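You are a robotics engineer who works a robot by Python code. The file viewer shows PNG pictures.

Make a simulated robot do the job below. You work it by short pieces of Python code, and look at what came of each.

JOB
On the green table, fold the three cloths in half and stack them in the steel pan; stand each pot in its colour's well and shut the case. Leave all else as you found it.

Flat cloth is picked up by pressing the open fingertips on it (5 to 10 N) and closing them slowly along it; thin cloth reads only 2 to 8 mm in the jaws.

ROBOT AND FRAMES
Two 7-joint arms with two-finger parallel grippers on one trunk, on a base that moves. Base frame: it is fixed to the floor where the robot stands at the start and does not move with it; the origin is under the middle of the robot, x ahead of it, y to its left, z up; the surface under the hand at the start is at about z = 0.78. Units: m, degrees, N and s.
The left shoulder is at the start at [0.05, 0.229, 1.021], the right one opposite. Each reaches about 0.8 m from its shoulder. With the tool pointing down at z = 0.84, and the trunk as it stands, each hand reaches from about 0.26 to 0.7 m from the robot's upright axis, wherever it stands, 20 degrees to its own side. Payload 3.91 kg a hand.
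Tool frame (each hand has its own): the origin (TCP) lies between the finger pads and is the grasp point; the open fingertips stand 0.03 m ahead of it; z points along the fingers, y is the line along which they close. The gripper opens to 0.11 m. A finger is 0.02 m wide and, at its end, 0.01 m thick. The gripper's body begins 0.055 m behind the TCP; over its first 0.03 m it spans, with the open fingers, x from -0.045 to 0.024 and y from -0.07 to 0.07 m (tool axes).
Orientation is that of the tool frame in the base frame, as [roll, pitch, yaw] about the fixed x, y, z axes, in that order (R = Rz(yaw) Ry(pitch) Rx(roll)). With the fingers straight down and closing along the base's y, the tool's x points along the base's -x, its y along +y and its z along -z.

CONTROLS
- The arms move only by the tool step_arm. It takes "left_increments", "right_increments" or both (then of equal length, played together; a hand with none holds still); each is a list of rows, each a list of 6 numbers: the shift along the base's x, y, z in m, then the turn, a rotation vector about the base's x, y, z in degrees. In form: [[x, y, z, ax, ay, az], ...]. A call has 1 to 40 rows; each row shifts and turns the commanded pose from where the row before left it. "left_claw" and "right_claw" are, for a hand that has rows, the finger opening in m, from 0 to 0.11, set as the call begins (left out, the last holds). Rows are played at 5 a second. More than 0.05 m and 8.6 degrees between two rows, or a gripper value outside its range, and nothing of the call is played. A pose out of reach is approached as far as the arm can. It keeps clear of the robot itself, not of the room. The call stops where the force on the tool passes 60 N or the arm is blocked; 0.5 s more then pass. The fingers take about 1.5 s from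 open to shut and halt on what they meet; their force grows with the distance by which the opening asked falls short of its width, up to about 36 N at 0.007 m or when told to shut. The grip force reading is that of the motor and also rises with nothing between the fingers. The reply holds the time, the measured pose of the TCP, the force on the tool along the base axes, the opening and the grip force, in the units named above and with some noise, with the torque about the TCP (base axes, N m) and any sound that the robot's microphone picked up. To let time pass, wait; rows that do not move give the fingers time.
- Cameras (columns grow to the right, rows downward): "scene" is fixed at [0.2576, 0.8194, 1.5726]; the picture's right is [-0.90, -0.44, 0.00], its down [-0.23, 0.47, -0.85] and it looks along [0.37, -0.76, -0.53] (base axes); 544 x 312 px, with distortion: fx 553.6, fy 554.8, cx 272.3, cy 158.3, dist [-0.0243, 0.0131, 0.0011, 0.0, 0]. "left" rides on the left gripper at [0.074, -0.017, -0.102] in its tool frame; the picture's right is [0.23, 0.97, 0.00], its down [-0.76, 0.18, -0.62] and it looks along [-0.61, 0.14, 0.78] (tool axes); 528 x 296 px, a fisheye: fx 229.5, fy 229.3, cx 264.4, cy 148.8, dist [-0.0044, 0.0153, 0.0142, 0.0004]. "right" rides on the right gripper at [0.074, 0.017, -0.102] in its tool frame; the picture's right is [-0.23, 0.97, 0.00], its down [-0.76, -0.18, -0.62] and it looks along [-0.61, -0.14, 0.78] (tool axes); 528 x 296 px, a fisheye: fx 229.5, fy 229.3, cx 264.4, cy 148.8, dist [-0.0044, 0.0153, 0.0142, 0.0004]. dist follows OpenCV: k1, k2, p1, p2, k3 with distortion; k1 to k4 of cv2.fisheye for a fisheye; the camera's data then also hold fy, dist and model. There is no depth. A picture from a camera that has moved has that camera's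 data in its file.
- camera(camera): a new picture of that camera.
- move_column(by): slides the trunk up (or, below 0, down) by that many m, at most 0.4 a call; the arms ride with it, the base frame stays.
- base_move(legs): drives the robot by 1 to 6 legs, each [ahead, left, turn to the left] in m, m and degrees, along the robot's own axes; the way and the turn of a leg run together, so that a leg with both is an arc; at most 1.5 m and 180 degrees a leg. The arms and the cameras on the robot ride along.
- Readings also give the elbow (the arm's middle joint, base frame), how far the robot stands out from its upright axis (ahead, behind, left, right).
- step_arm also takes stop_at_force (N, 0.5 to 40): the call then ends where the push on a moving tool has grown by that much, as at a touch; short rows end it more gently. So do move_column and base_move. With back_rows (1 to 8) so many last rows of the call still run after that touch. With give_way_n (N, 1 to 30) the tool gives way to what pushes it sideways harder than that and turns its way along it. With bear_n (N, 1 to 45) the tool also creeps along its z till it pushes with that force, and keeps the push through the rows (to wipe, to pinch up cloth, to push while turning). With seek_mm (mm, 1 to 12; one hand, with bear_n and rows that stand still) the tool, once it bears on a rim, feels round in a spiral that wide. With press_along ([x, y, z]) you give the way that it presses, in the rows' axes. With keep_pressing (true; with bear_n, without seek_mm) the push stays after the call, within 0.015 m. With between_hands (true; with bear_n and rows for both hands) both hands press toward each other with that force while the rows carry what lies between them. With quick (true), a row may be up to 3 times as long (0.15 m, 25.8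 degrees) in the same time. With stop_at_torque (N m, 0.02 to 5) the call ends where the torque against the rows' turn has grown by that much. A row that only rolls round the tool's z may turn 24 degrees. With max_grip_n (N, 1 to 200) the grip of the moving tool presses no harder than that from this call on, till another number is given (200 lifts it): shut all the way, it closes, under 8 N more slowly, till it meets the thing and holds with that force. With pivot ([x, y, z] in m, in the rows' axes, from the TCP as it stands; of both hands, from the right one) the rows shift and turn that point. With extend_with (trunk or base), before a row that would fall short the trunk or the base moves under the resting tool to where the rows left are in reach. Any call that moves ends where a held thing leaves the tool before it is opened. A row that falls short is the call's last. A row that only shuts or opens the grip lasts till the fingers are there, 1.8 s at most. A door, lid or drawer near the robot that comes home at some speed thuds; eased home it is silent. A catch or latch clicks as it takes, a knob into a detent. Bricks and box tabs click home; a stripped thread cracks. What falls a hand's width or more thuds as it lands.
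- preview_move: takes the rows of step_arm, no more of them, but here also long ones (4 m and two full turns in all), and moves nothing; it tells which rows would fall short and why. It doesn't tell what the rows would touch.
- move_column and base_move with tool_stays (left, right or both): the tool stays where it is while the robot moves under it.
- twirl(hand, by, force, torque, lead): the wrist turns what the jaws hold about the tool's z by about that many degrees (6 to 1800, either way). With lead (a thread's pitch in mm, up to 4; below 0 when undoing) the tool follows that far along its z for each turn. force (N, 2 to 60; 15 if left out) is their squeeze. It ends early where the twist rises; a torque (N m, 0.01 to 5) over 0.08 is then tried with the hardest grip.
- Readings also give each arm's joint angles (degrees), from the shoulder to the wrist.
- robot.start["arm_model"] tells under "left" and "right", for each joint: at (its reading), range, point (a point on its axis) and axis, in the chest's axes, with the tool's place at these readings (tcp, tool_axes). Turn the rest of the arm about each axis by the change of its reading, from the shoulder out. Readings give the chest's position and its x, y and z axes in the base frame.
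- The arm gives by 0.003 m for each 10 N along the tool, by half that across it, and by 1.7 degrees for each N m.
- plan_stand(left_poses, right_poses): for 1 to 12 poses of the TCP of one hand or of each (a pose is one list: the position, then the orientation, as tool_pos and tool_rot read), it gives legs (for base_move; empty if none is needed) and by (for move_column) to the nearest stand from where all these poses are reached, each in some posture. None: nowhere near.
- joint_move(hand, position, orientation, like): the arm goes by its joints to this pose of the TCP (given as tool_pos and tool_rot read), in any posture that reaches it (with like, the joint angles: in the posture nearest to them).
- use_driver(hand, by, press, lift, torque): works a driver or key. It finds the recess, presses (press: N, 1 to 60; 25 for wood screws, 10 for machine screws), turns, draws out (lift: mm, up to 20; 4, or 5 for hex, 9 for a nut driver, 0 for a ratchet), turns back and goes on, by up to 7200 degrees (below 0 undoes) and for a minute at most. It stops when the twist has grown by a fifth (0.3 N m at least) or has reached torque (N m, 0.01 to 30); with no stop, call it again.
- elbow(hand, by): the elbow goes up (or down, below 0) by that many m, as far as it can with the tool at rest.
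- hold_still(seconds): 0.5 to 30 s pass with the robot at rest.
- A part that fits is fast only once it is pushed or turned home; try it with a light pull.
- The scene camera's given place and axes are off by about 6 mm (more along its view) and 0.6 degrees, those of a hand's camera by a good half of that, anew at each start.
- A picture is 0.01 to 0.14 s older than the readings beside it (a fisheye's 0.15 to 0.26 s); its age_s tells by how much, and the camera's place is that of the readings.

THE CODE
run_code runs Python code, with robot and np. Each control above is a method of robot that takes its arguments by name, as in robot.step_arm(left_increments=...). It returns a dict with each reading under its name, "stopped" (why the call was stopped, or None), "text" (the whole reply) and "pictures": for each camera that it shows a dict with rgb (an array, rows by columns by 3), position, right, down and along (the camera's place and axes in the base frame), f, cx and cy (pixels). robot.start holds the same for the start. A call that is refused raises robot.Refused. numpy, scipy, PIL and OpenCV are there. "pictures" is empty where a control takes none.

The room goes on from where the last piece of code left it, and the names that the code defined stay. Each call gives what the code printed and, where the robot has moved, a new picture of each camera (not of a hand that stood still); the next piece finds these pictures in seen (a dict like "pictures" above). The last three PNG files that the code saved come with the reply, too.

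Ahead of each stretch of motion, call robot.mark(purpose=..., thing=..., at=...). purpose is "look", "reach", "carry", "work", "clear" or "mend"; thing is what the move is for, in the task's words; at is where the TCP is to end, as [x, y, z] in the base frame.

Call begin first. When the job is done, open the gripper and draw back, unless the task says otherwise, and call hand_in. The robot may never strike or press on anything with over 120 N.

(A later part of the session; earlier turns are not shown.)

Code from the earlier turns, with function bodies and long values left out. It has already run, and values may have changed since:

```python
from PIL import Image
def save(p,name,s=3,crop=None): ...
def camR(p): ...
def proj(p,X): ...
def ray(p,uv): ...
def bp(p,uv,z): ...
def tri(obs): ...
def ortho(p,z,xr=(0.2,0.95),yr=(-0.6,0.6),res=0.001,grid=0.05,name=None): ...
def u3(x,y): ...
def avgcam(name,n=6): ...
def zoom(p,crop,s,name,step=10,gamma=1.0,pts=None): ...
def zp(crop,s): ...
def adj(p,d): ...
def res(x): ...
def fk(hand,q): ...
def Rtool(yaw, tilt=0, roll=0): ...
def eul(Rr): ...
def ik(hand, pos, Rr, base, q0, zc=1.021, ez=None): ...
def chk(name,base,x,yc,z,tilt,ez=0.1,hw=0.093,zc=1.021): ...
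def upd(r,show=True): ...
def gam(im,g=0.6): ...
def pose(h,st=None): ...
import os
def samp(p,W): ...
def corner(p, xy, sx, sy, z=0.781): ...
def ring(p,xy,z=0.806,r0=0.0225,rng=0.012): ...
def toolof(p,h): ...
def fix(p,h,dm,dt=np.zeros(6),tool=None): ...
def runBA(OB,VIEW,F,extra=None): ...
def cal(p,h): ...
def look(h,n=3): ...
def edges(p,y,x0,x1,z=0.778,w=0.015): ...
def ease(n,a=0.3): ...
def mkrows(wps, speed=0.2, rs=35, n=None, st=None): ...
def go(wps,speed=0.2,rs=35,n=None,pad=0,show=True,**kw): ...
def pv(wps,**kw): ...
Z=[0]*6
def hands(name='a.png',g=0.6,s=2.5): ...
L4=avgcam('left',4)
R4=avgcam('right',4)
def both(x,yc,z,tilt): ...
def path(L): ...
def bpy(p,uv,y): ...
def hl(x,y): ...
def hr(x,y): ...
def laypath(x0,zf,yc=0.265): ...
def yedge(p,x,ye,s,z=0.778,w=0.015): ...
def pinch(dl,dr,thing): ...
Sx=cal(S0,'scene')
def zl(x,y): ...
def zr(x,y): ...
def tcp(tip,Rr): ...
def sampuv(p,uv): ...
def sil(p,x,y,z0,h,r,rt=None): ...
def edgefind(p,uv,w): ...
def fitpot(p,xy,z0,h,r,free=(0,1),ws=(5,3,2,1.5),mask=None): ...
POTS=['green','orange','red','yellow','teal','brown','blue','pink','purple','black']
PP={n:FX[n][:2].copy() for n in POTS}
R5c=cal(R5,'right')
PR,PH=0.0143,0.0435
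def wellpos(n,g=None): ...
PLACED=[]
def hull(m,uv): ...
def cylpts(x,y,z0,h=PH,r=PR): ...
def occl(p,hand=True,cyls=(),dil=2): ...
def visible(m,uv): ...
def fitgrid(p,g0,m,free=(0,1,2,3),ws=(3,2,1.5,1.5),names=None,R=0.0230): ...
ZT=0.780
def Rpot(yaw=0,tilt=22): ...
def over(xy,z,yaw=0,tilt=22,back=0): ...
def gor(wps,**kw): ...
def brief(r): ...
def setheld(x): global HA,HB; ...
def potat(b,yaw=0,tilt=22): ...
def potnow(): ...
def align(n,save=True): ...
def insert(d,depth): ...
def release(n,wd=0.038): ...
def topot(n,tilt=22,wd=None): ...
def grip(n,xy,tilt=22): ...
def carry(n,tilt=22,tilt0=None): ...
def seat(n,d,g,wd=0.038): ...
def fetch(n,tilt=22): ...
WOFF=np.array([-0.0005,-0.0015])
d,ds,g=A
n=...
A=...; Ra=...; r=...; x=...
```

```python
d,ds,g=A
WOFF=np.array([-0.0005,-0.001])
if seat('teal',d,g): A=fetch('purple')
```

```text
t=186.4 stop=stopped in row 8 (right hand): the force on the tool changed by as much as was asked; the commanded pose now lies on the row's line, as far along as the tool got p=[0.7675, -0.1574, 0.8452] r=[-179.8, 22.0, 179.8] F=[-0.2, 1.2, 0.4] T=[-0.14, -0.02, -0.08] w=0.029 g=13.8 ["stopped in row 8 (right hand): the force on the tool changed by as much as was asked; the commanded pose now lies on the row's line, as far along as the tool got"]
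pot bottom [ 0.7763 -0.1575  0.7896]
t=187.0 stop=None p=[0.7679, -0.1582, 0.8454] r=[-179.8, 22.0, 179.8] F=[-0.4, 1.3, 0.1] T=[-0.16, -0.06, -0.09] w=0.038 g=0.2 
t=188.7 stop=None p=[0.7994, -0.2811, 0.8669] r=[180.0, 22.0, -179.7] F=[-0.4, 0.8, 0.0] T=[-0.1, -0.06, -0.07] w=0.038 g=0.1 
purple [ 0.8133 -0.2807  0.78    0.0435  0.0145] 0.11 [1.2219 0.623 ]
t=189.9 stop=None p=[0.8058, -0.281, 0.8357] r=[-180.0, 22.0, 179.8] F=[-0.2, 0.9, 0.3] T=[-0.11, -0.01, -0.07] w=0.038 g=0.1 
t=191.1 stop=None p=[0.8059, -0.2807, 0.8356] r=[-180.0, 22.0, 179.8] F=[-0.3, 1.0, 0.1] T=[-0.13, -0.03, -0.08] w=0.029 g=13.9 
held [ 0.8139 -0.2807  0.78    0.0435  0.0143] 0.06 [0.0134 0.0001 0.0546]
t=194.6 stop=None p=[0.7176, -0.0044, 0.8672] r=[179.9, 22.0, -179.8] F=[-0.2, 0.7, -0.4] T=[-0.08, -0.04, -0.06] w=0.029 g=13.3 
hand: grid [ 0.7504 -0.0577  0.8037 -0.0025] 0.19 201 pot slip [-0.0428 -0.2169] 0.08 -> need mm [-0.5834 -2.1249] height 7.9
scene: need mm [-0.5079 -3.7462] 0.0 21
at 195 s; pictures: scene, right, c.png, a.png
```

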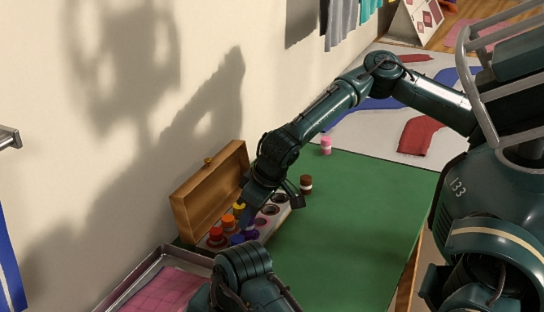

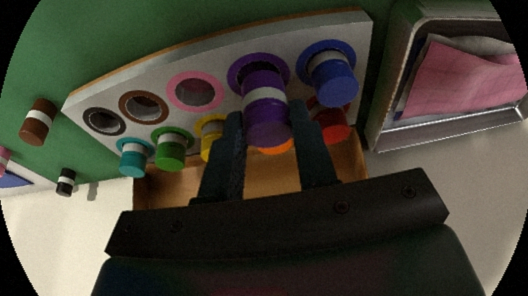

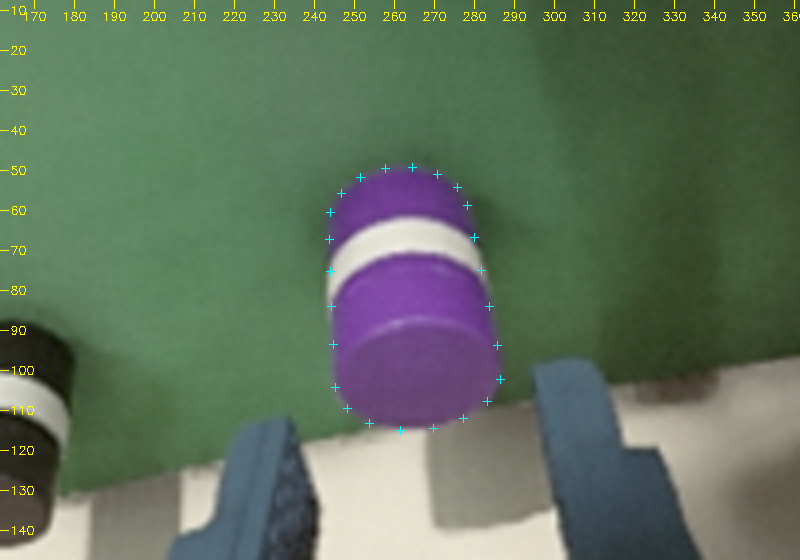

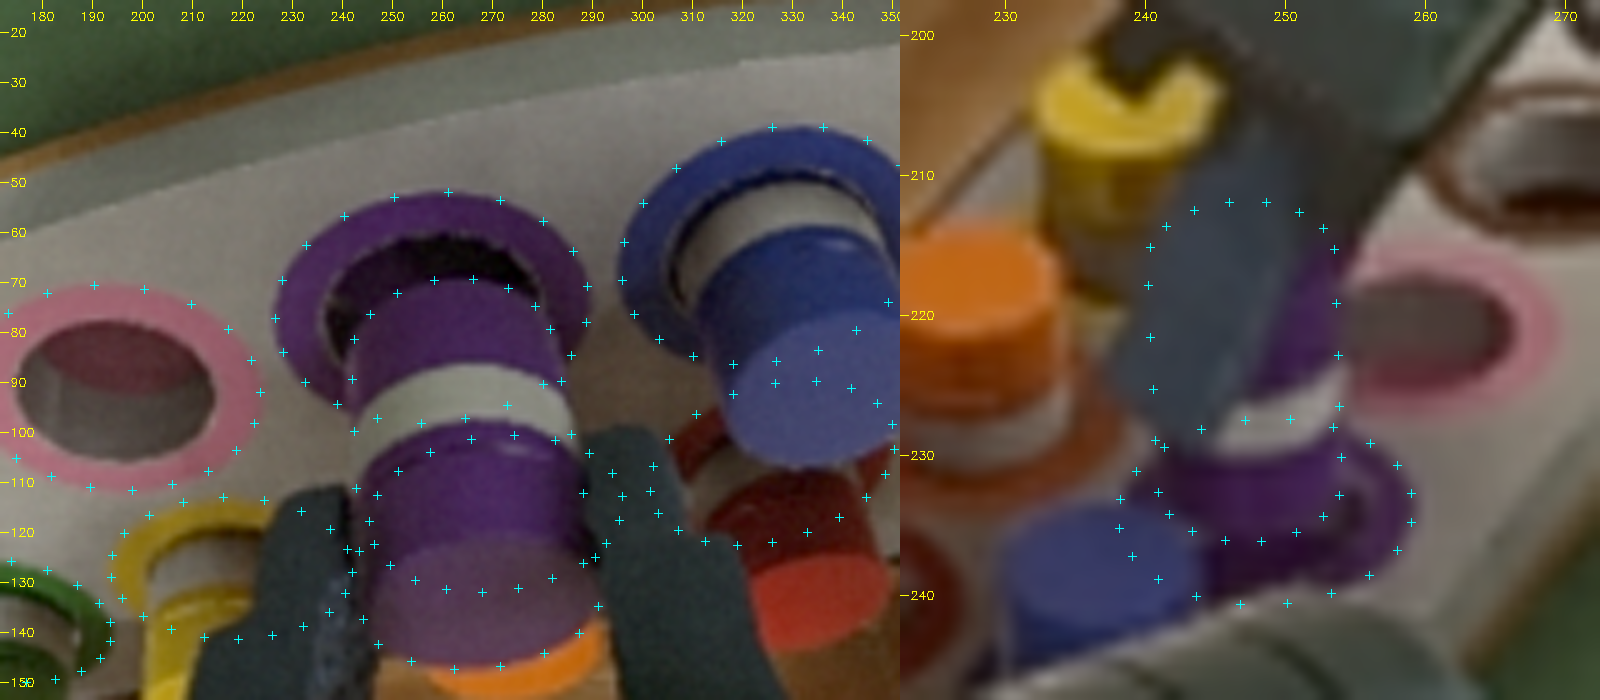

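```python
d,ds,g=A
WOFF=np.array([-0.001,-0.002])
if seat('purple',d,g): A=fetch('pink')
```

```text
t=196.9 stop=stopped in row 8 (right hand): the force on the tool changed by as much as was asked; the commanded pose now lies on the row's line, as far along as the tool got p=[0.7169, -0.0067, 0.8447] r=[179.9, 22.0, -179.8] F=[-0.3, 1.1, 0.2] T=[-0.13, -0.06, -0.08] w=0.029 g=13.6 ["stopped in row 8 (right hand): the force on the tool changed by as much as was asked; the commanded pose now lies on the row's line, as far along as the tool got"]
pot bottom [ 0.7249 -0.0065  0.7891]
t=197.4 stop=None p=[0.7169, -0.0067, 0.8447] r=[179.9, 22.0, -179.8] F=[-0.3, 1.0, -0.1] T=[-0.11, -0.06, -0.07] w=0.038 g=0.1 
t=201.1 stop=None p=[0.7032, -0.4454, 0.8678] r=[179.7, 22.1, 179.9] F=[-0.2, 0.9, 0.1] T=[-0.1, -0.03, -0.07] w=0.038 g=0.1 
pink [ 0.7176 -0.4455  0.78    0.0435  0.0145] 0.13 [ 1.8824 -0.3314]
t=202.3 stop=None p=[0.71, -0.4445, 0.835] r=[-179.6, 21.9, -179.9] F=[0.0, 1.0, -0.3] T=[-0.12, -0.03, -0.08] w=0.038 g=0.1 
t=203.5 stop=None p=[0.7101, -0.4449, 0.8349] r=[-179.6, 21.9, -179.9] F=[0.1, 0.7, -0.4] T=[-0.1, -0.03, -0.07] w=0.029 g=14.1 
held [ 0.7178 -0.4453  0.78    0.0435  0.0143] 0.15 [ 0.0133 -0.      0.0538]
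t=207.8 stop=None p=[0.717, -0.0569, 0.8665] r=[180.0, 22.3, -179.8] F=[0.0, 1.0, -0.1] T=[-0.11, 0.0, -0.08] w=0.029 g=14.0 
hand: grid [ 0.7501 -0.0573  0.8029 -0.0046] 0.22 173 pot slip [-0.6464  0.3912] 0.12 -> need mm [ 0.1679 -0.6426] height 8.8
scene: need mm [ 0.8457 -2.654 ] 0.0 22
at 208 s; pictures: scene, right, c.png, a.png
```

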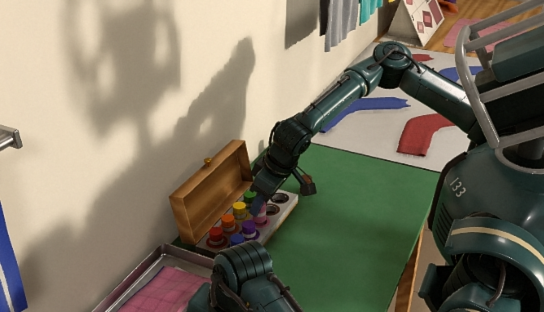

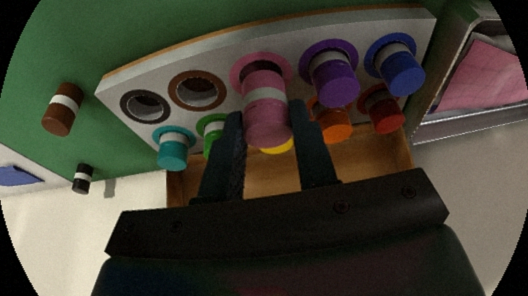

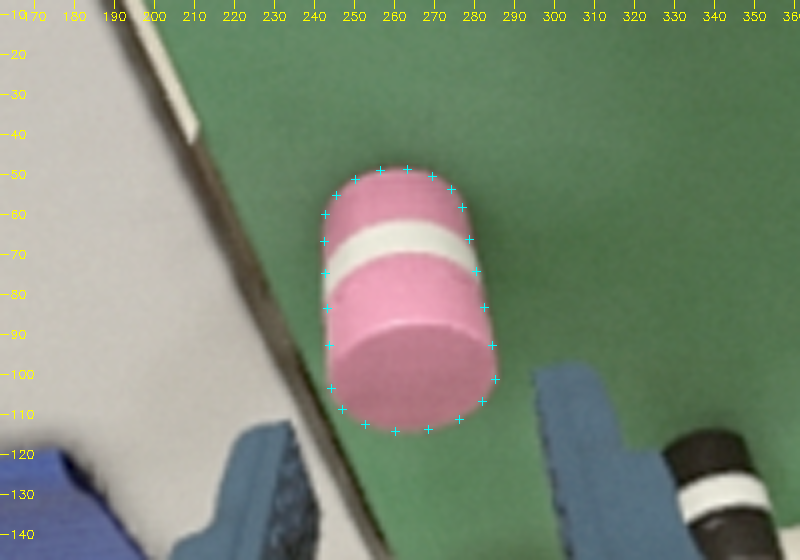

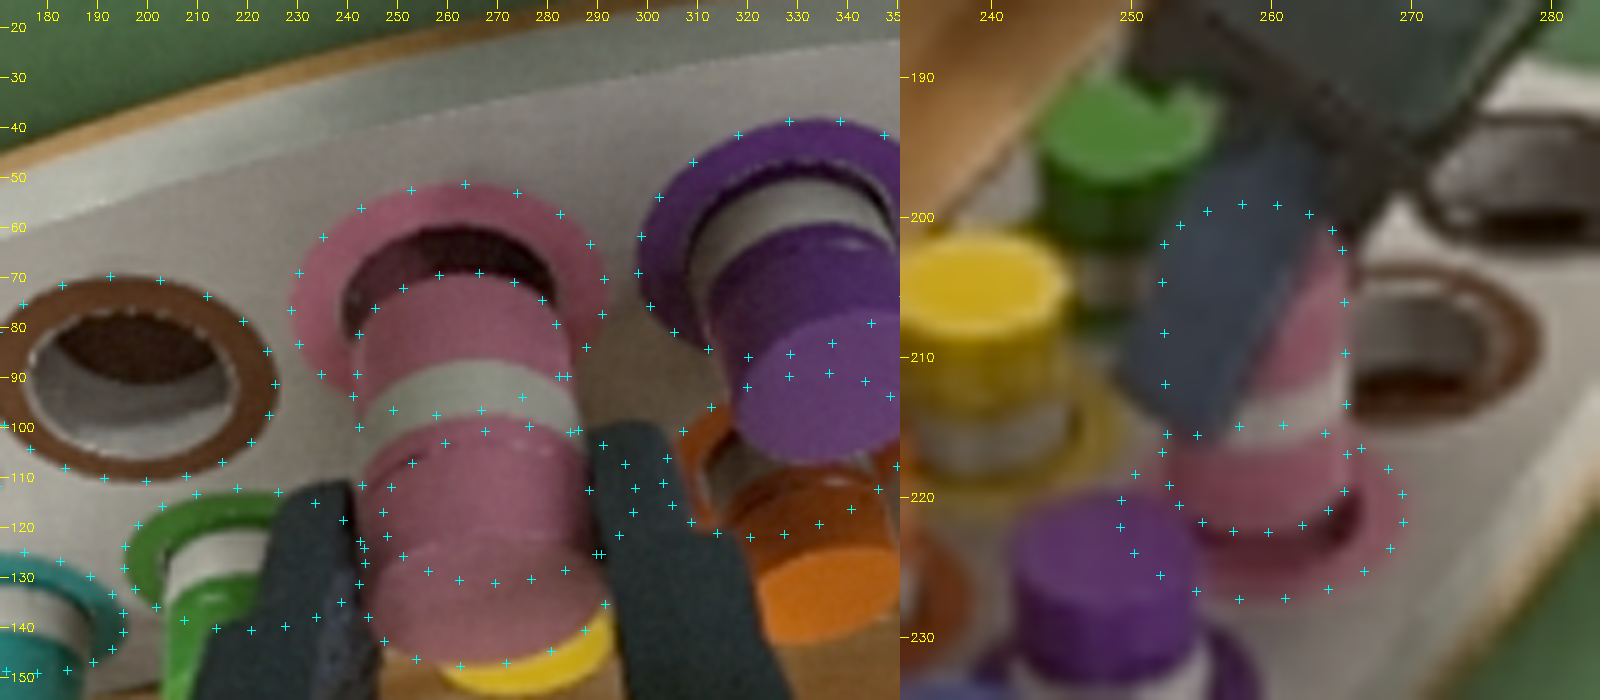

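```python
d,ds,g=A
if seat('pink',d,g): A=fetch('brown')
```

```text
t=210.0 stop=stopped in row 8 (right hand): the force on the tool changed by as much as was asked; the commanded pose now lies on the row's line, as far along as the tool got p=[0.7166, -0.0575, 0.8445] r=[180.0, 22.3, -179.8] F=[-0.7, 1.2, 0.8] T=[-0.15, -0.08, -0.09] w=0.029 g=13.3 ["stopped in row 8 (right hand): the force on the tool changed by as much as was asked; the commanded pose now lies on the row's line, as far along as the tool got"]
pot bottom [ 0.7247 -0.0575  0.7897]
t=210.6 stop=None p=[0.7166, -0.0576, 0.8444] r=[180.0, 22.3, -179.8] F=[-0.6, 1.1, 0.3] T=[-0.12, -0.08, -0.08] w=0.038 g=0.1 
t=212.7 stop=None p=[0.679, -0.2417, 0.8675] r=[179.9, 21.8, 179.8] F=[0.1, 1.3, 0.3] T=[-0.16, 0.02, -0.09] w=0.038 g=0.0 
brown [ 0.6893 -0.2432  0.78    0.0435  0.0145] 0.2 [-1.3149 -1.8978]
t=213.9 stop=None p=[0.6819, -0.2424, 0.8347] r=[179.9, 21.8, 179.6] F=[-0.4, 1.0, -0.2] T=[-0.12, -0.07, -0.07] w=0.038 g=0.0 
t=214.8 stop=None p=[0.6818, -0.2423, 0.8348] r=[-179.8, 21.9, 179.7] F=[-0.1, 0.7, -0.2] T=[-0.11, -0.03, -0.07] w=0.029 g=13.6 
held [ 0.6893 -0.2424  0.78    0.0435  0.0143] 0.14 [0.0135 0.0001 0.0536]
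t=217.1 stop=None p=[0.7167, -0.1083, 0.8668] r=[179.7, 22.1, -179.9] F=[0.0, 0.6, -0.1] T=[-0.06, 0.0, -0.06] w=0.029 g=13.3 
hand: grid [ 0.7502 -0.0568  0.8039 -0.0084] 0.19 142 pot slip [-0.2992 -0.0082] 0.18 -> need mm [0.1819 0.255 ] height 8.2
scene: need mm [ 1.7716 -4.0286] 0.0 21
at 217 s; pictures: scene, right, c.png, a.png
```

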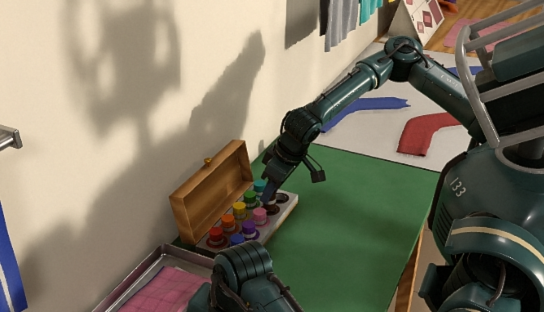

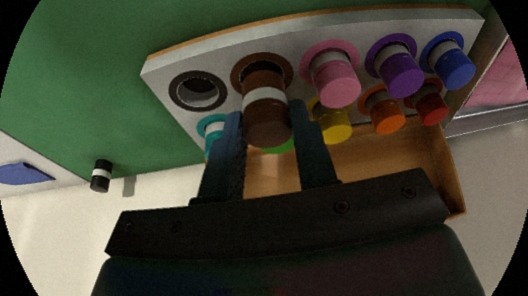

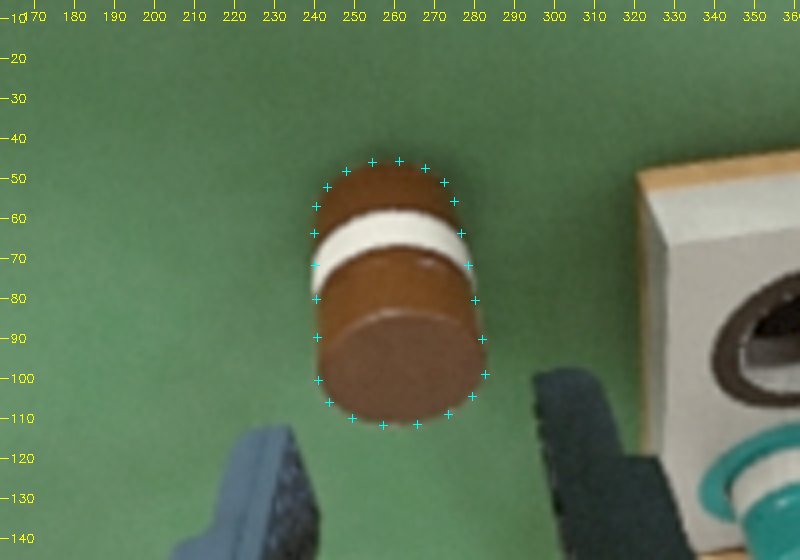

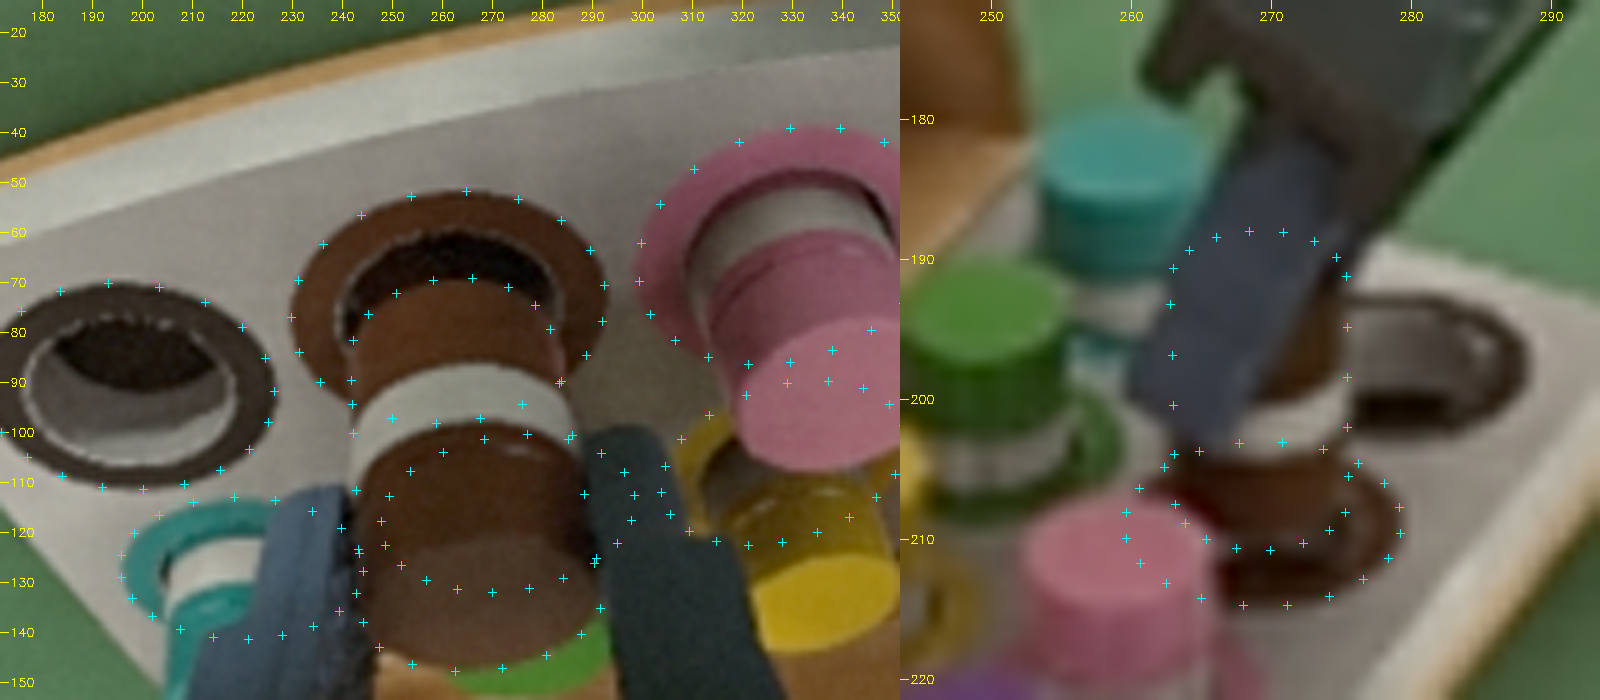

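```python
d,ds,g=A
if seat('brown',d,g): A=fetch('black')
```

```text
t=218.7 stop=stopped in row 5 (right hand): the force on the tool changed by as much as was asked; the commanded pose now lies on the row's line, as far along as the tool got p=[0.7163, -0.108, 0.8591] r=[179.7, 22.0, 180.0] F=[0.1, 1.1, -0.5] T=[-0.13, 0.0, -0.09] w=0.029 g=13.6 ["stopped in row 5 (right hand): the force on the tool changed by as much as was asked; the commanded pose now lies on the row's line, as far along as the tool got"]
pot bottom [ 0.7239 -0.1076  0.8043]
NOT SEATED
at 219 s; pictures: scene, right
```

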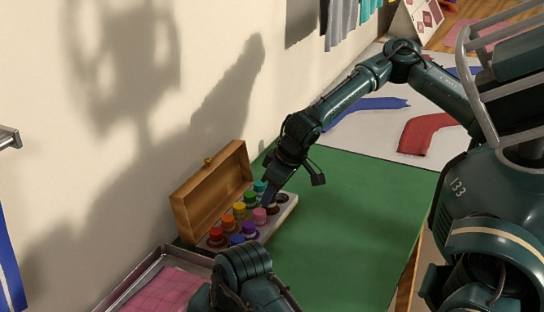

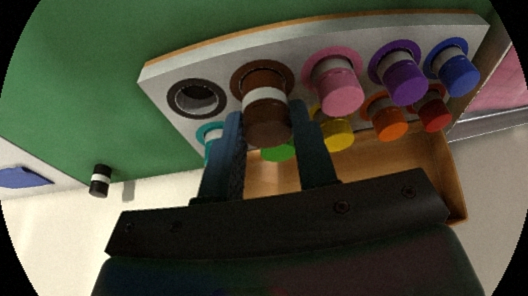

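```python
d,ds,g=align('brown')
Ra=look('right',8); zoom(Ra,(220,45,310,125),13,'b.png',gamma=0.55)
```

```text
hand: grid [ 0.7504 -0.057   0.8035 -0.0075] 0.25 134 pot slip [0.1189 0.053 ] 0.12 -> need mm [ 0.535  -0.3248] height 0.8
scene: need mm [-0.0203 -0.5196] 0.0 16
at 219 s; pictures: a.png, b.png
```

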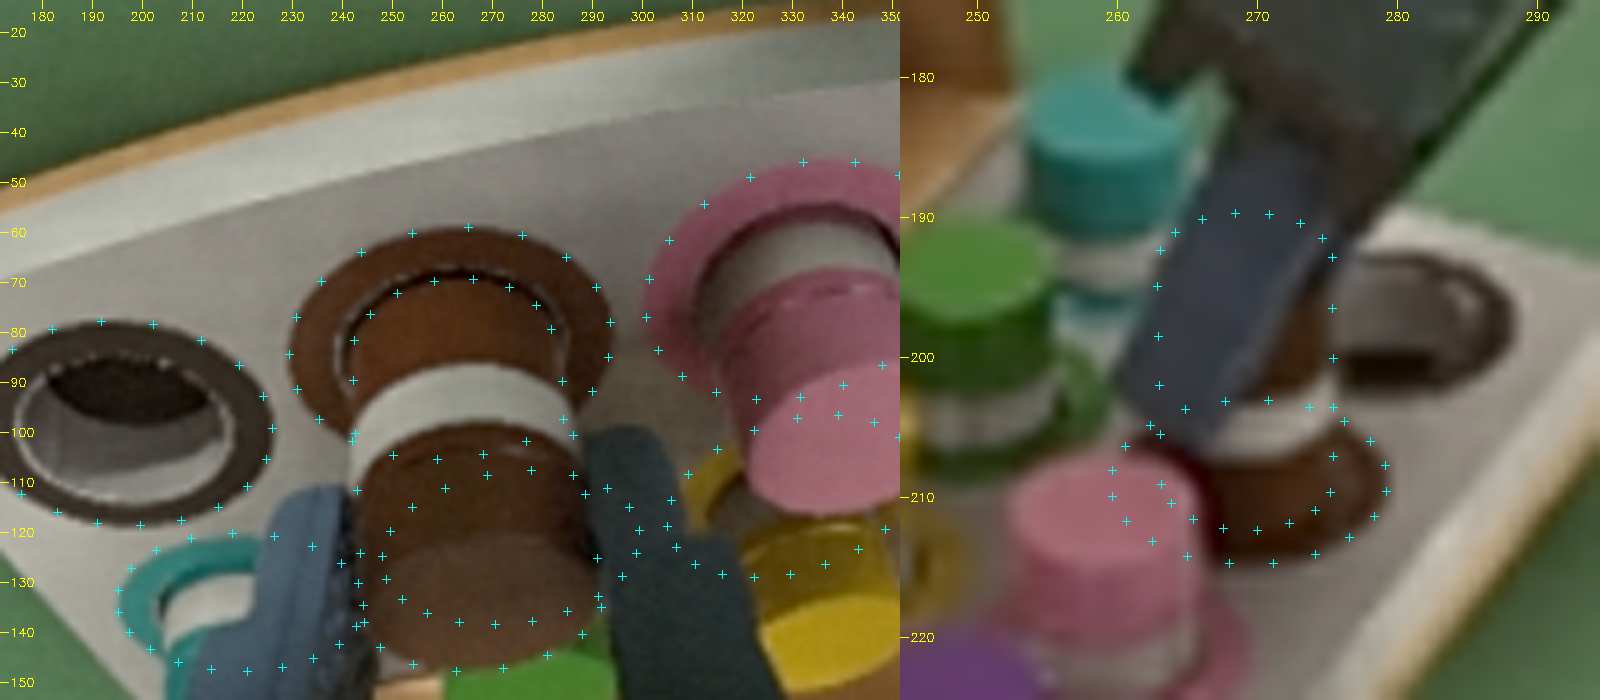

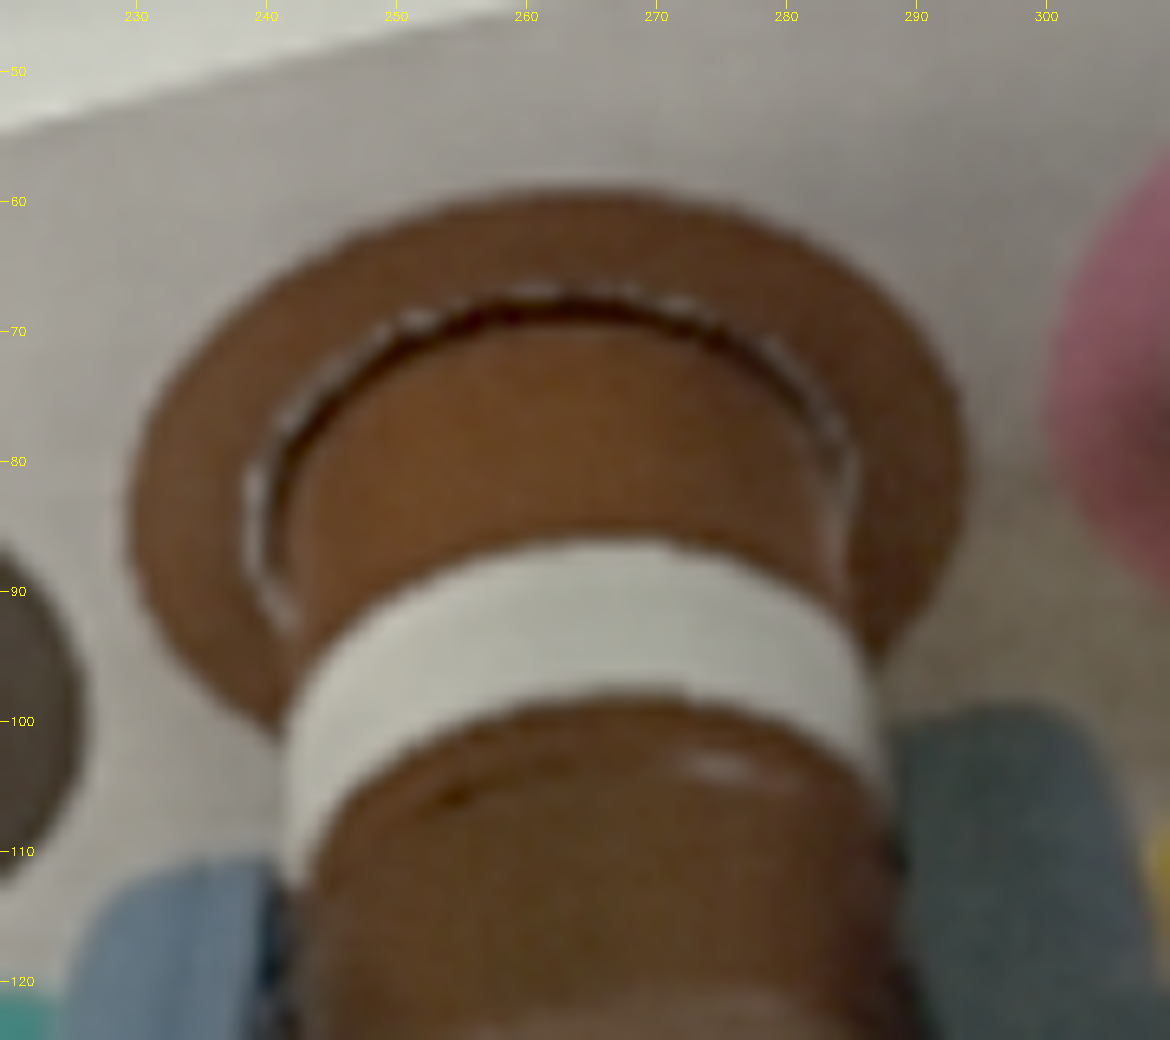

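```python
robot.mark(purpose='carry',thing='brown pot',at=[0.717,-0.1085,0.845])
rows=[[0.0009,-0.0005,0.0003,0,0,0],Z]+[[0,0,-0.005,0,0,0]]*4
r=upd(robot.step_arm(right_increments=rows,stop_at_force=3),False); brief(r); print(potnow())
if potnow()[2]<0.792:
    release('brown'); A=fetch('black')
```

```text
t=220.0 stop=stopped in row 4 (right hand): the force on the tool changed by as much as was asked; the commanded pose now lies on the row's line, as far along as the tool got p=[0.7175, -0.1086, 0.8603] r=[179.7, 22.1, -180.0] F=[-0.7, 0.7, 0.4] T=[-0.1, -0.04, -0.08] w=0.029 g=13.8 ["stopped in row 4 (right hand): the force on the tool changed by as much as was asked; the commanded pose now lies on the row's line, as far along as the tool got"]
[ 0.7251 -0.1082  0.8055]
at 220 s; pictures: scene
```

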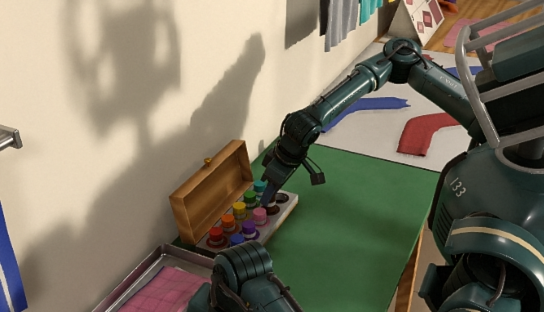

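```python
d,ds,g=align('brown',save=False)
Ra=look('right',8); zoom(Ra,(220,45,310,125),13,'b.png',gamma=0.55)
```

```text
hand: grid [ 0.7505 -0.0569  0.8036 -0.0077] 0.21 137 pot slip [-0.1212 -0.1654] 0.17 -> need mm [-0.5069  0.5854] height 1.9
scene: need mm [-1.1412 -1.8476] 0.0 17
at 220 s; pictures: b.png
```

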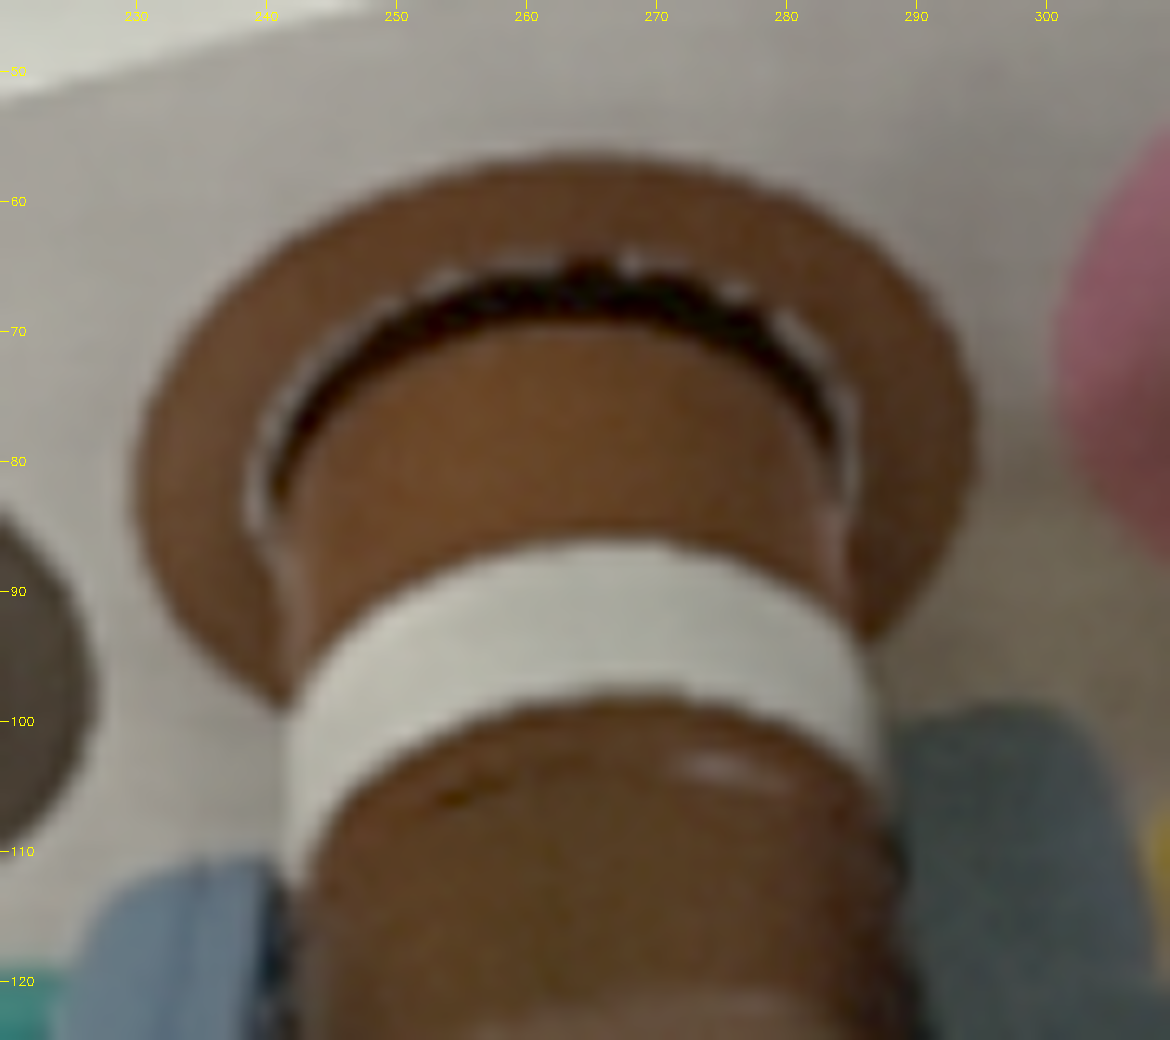

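```python
robot.mark(purpose='mend',thing='brown pot',at=[0.7155,-0.1085,0.845])
rows=[[-0.0021,0.0001,0.0002,0,0,0],Z]+[[0,0,-0.005,0,0,0]]*4
r=upd(robot.step_arm(right_increments=rows,stop_at_force=3),False); brief(r); print(potnow())
WOFF=np.array([-0.0018,-0.0015])
if potnow()[2]<0.792:
    release('brown'); A=fetch('black')
```

```text
t=221.9 stop=stopped in row 6 (right hand): the force on the tool changed by as much as was asked; the commanded pose now lies on the row's line, as far along as the tool got p=[0.7155, -0.1083, 0.8443] r=[179.7, 22.1, -179.9] F=[-0.4, 1.1, 0.6] T=[-0.14, -0.05, -0.08] w=0.029 g=13.3 ["stopped in row 6 (right hand): the force on the tool changed by as much as was asked; the commanded pose now lies on the row's line, as far along as the tool got"]
[ 0.7231 -0.1079  0.7895]
t=222.5 stop=None p=[0.7155, -0.1084, 0.8443] r=[179.7, 22.1, -179.9] F=[-0.3, 1.0, 0.2] T=[-0.11, -0.03, -0.07] w=0.038 g=0.1 
t=225.2 stop=None p=[0.8103, -0.3777, 0.8679] r=[-179.7, 21.9, -180.0] F=[-0.4, 1.4, 0.2] T=[-0.16, -0.04, -0.09] w=0.038 g=0.0 
black [ 0.8257 -0.3769  0.78    0.0435  0.0145] 0.17 [3.7938 0.1734]
t=226.4 stop=None p=[0.8179, -0.3763, 0.8349] r=[180.0, 22.3, 179.9] F=[-0.3, 1.1, 0.3] T=[-0.13, -0.03, -0.09] w=0.038 g=0.0 
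t=227.4 stop=None p=[0.817, -0.3764, 0.8352] r=[180.0, 22.3, 179.9] F=[0.0, 1.4, 0.5] T=[-0.15, 0.01, -0.09] w=0.029 g=13.5 
held [ 0.8251 -0.3763  0.78    0.0435  0.0143] 0.08 [0.0134 0.0001 0.0542]
t=230.5 stop=None p=[0.7152, -0.158, 0.8671] r=[-179.9, 21.7, -179.6] F=[0.1, 0.9, -0.1] T=[-0.1, 0.03, -0.06] w=0.029 g=13.5 
hand: grid [ 0.7502 -0.0566  0.8041 -0.0116] 0.23 98 pot slip [ 0.3333 -0.404 ] 0.12 -> need mm [ 0.4093 -0.1753] height 7.8
scene: need mm [ 2.9713 -6.0702] 0.0 17
at 231 s; pictures: scene, right, c.png, a.png
```

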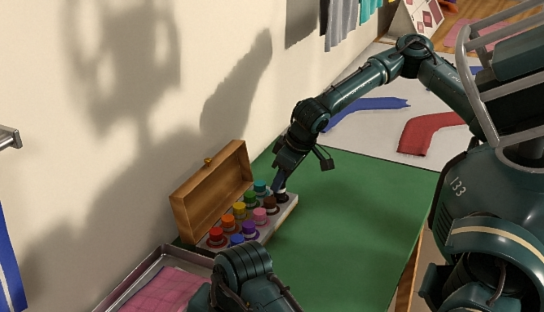

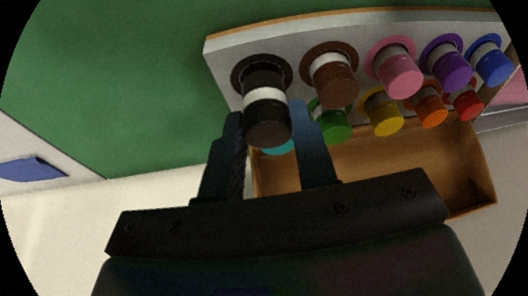

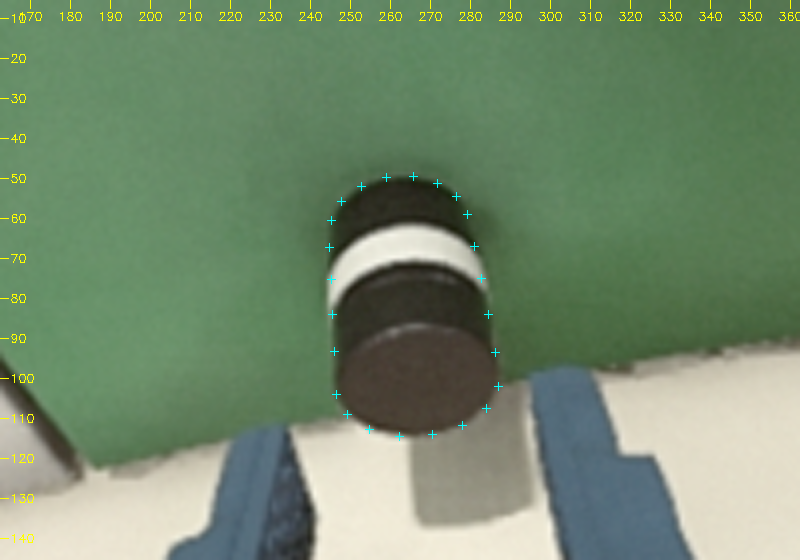

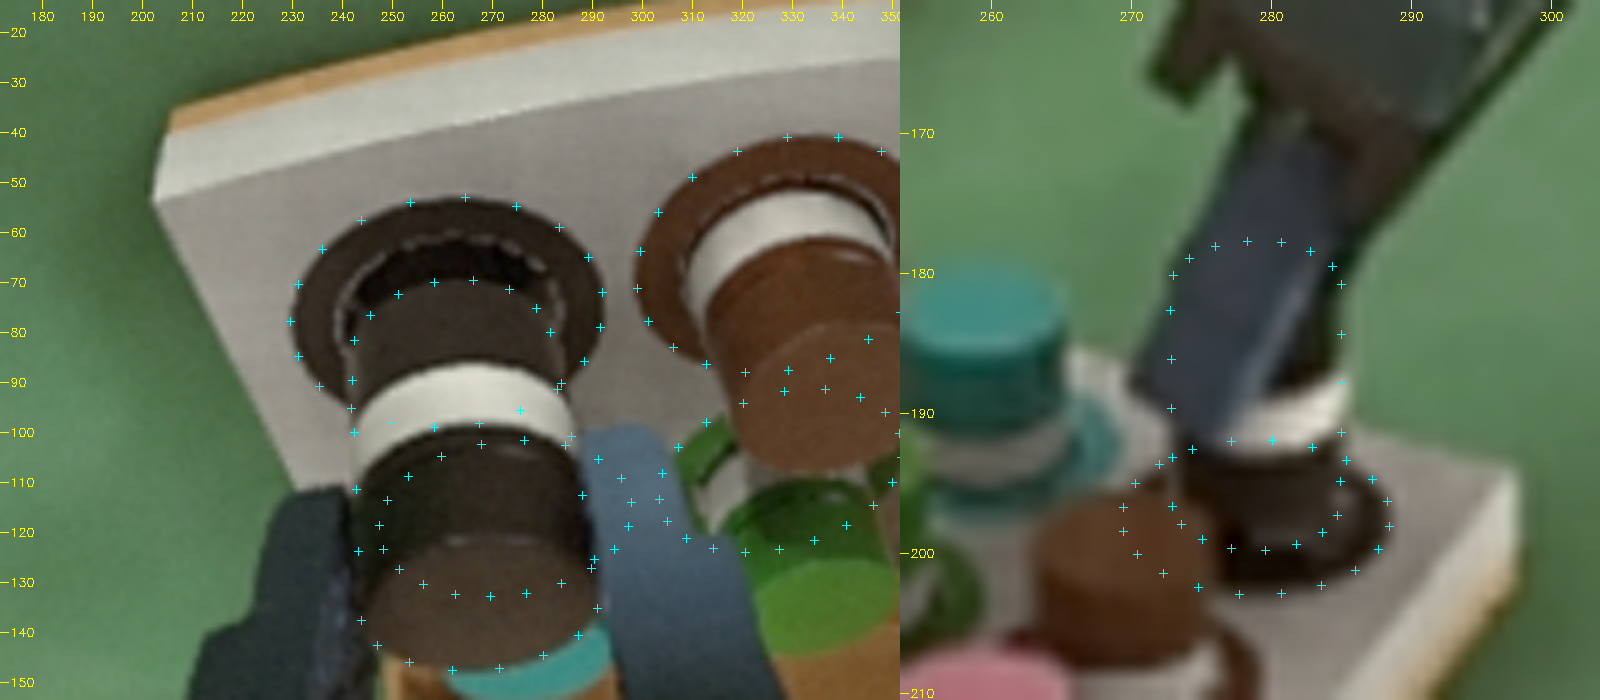

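```python
d,ds,g=A
ok=seat('black',d-[0.001,0],g)
Rb=look('right',4)
R4c=cal(R4,'right');L4c=cal(L4,'left')
ims=[]
for p,c0 in((Sx,(207,162)),(R5c,(98,97)),(R4c,(67,205)),(L4c,(445,220))):
    zoom(p,(c0[0]-16,c0[1]-16,c0[0]+16,c0[1]+16),12,'t.png',gamma=0.7,step=5); ims.append(np.array(Image.open('t.png')))
os.remove('t.png'); Image.fromarray(np.hstack(ims)).save('a.png')
zoom(R5c,(50,0,330,200),5,'b.png',gamma=0.6)
zoom(Rb,(180,0,528,230),4,'c.png',gamma=0.6)
```

```text
t=232.8 stop=stopped in row 8 (right hand): the force on the tool changed by as much as was asked; the commanded pose now lies on the row's line, as far along as the tool got p=[0.715, -0.1586, 0.8442] r=[-179.9, 21.7, -179.6] F=[-0.5, 1.2, 0.6] T=[-0.11, -0.07, -0.07] w=0.029 g=13.5 ["stopped in row 8 (right hand): the force on the tool changed by as much as was asked; the commanded pose now lies on the row's line, as far along as the tool got"]
pot bottom [ 0.7225 -0.1585  0.7889]
t=233.3 stop=None p=[0.7149, -0.1588, 0.8441] r=[-179.9, 21.7, -179.7] F=[-0.2, 1.0, -0.2] T=[-0.11, -0.05, -0.07] w=0.038 g=0.0
at 233 s; pictures: scene, right, a.png, b.png, c.png
```

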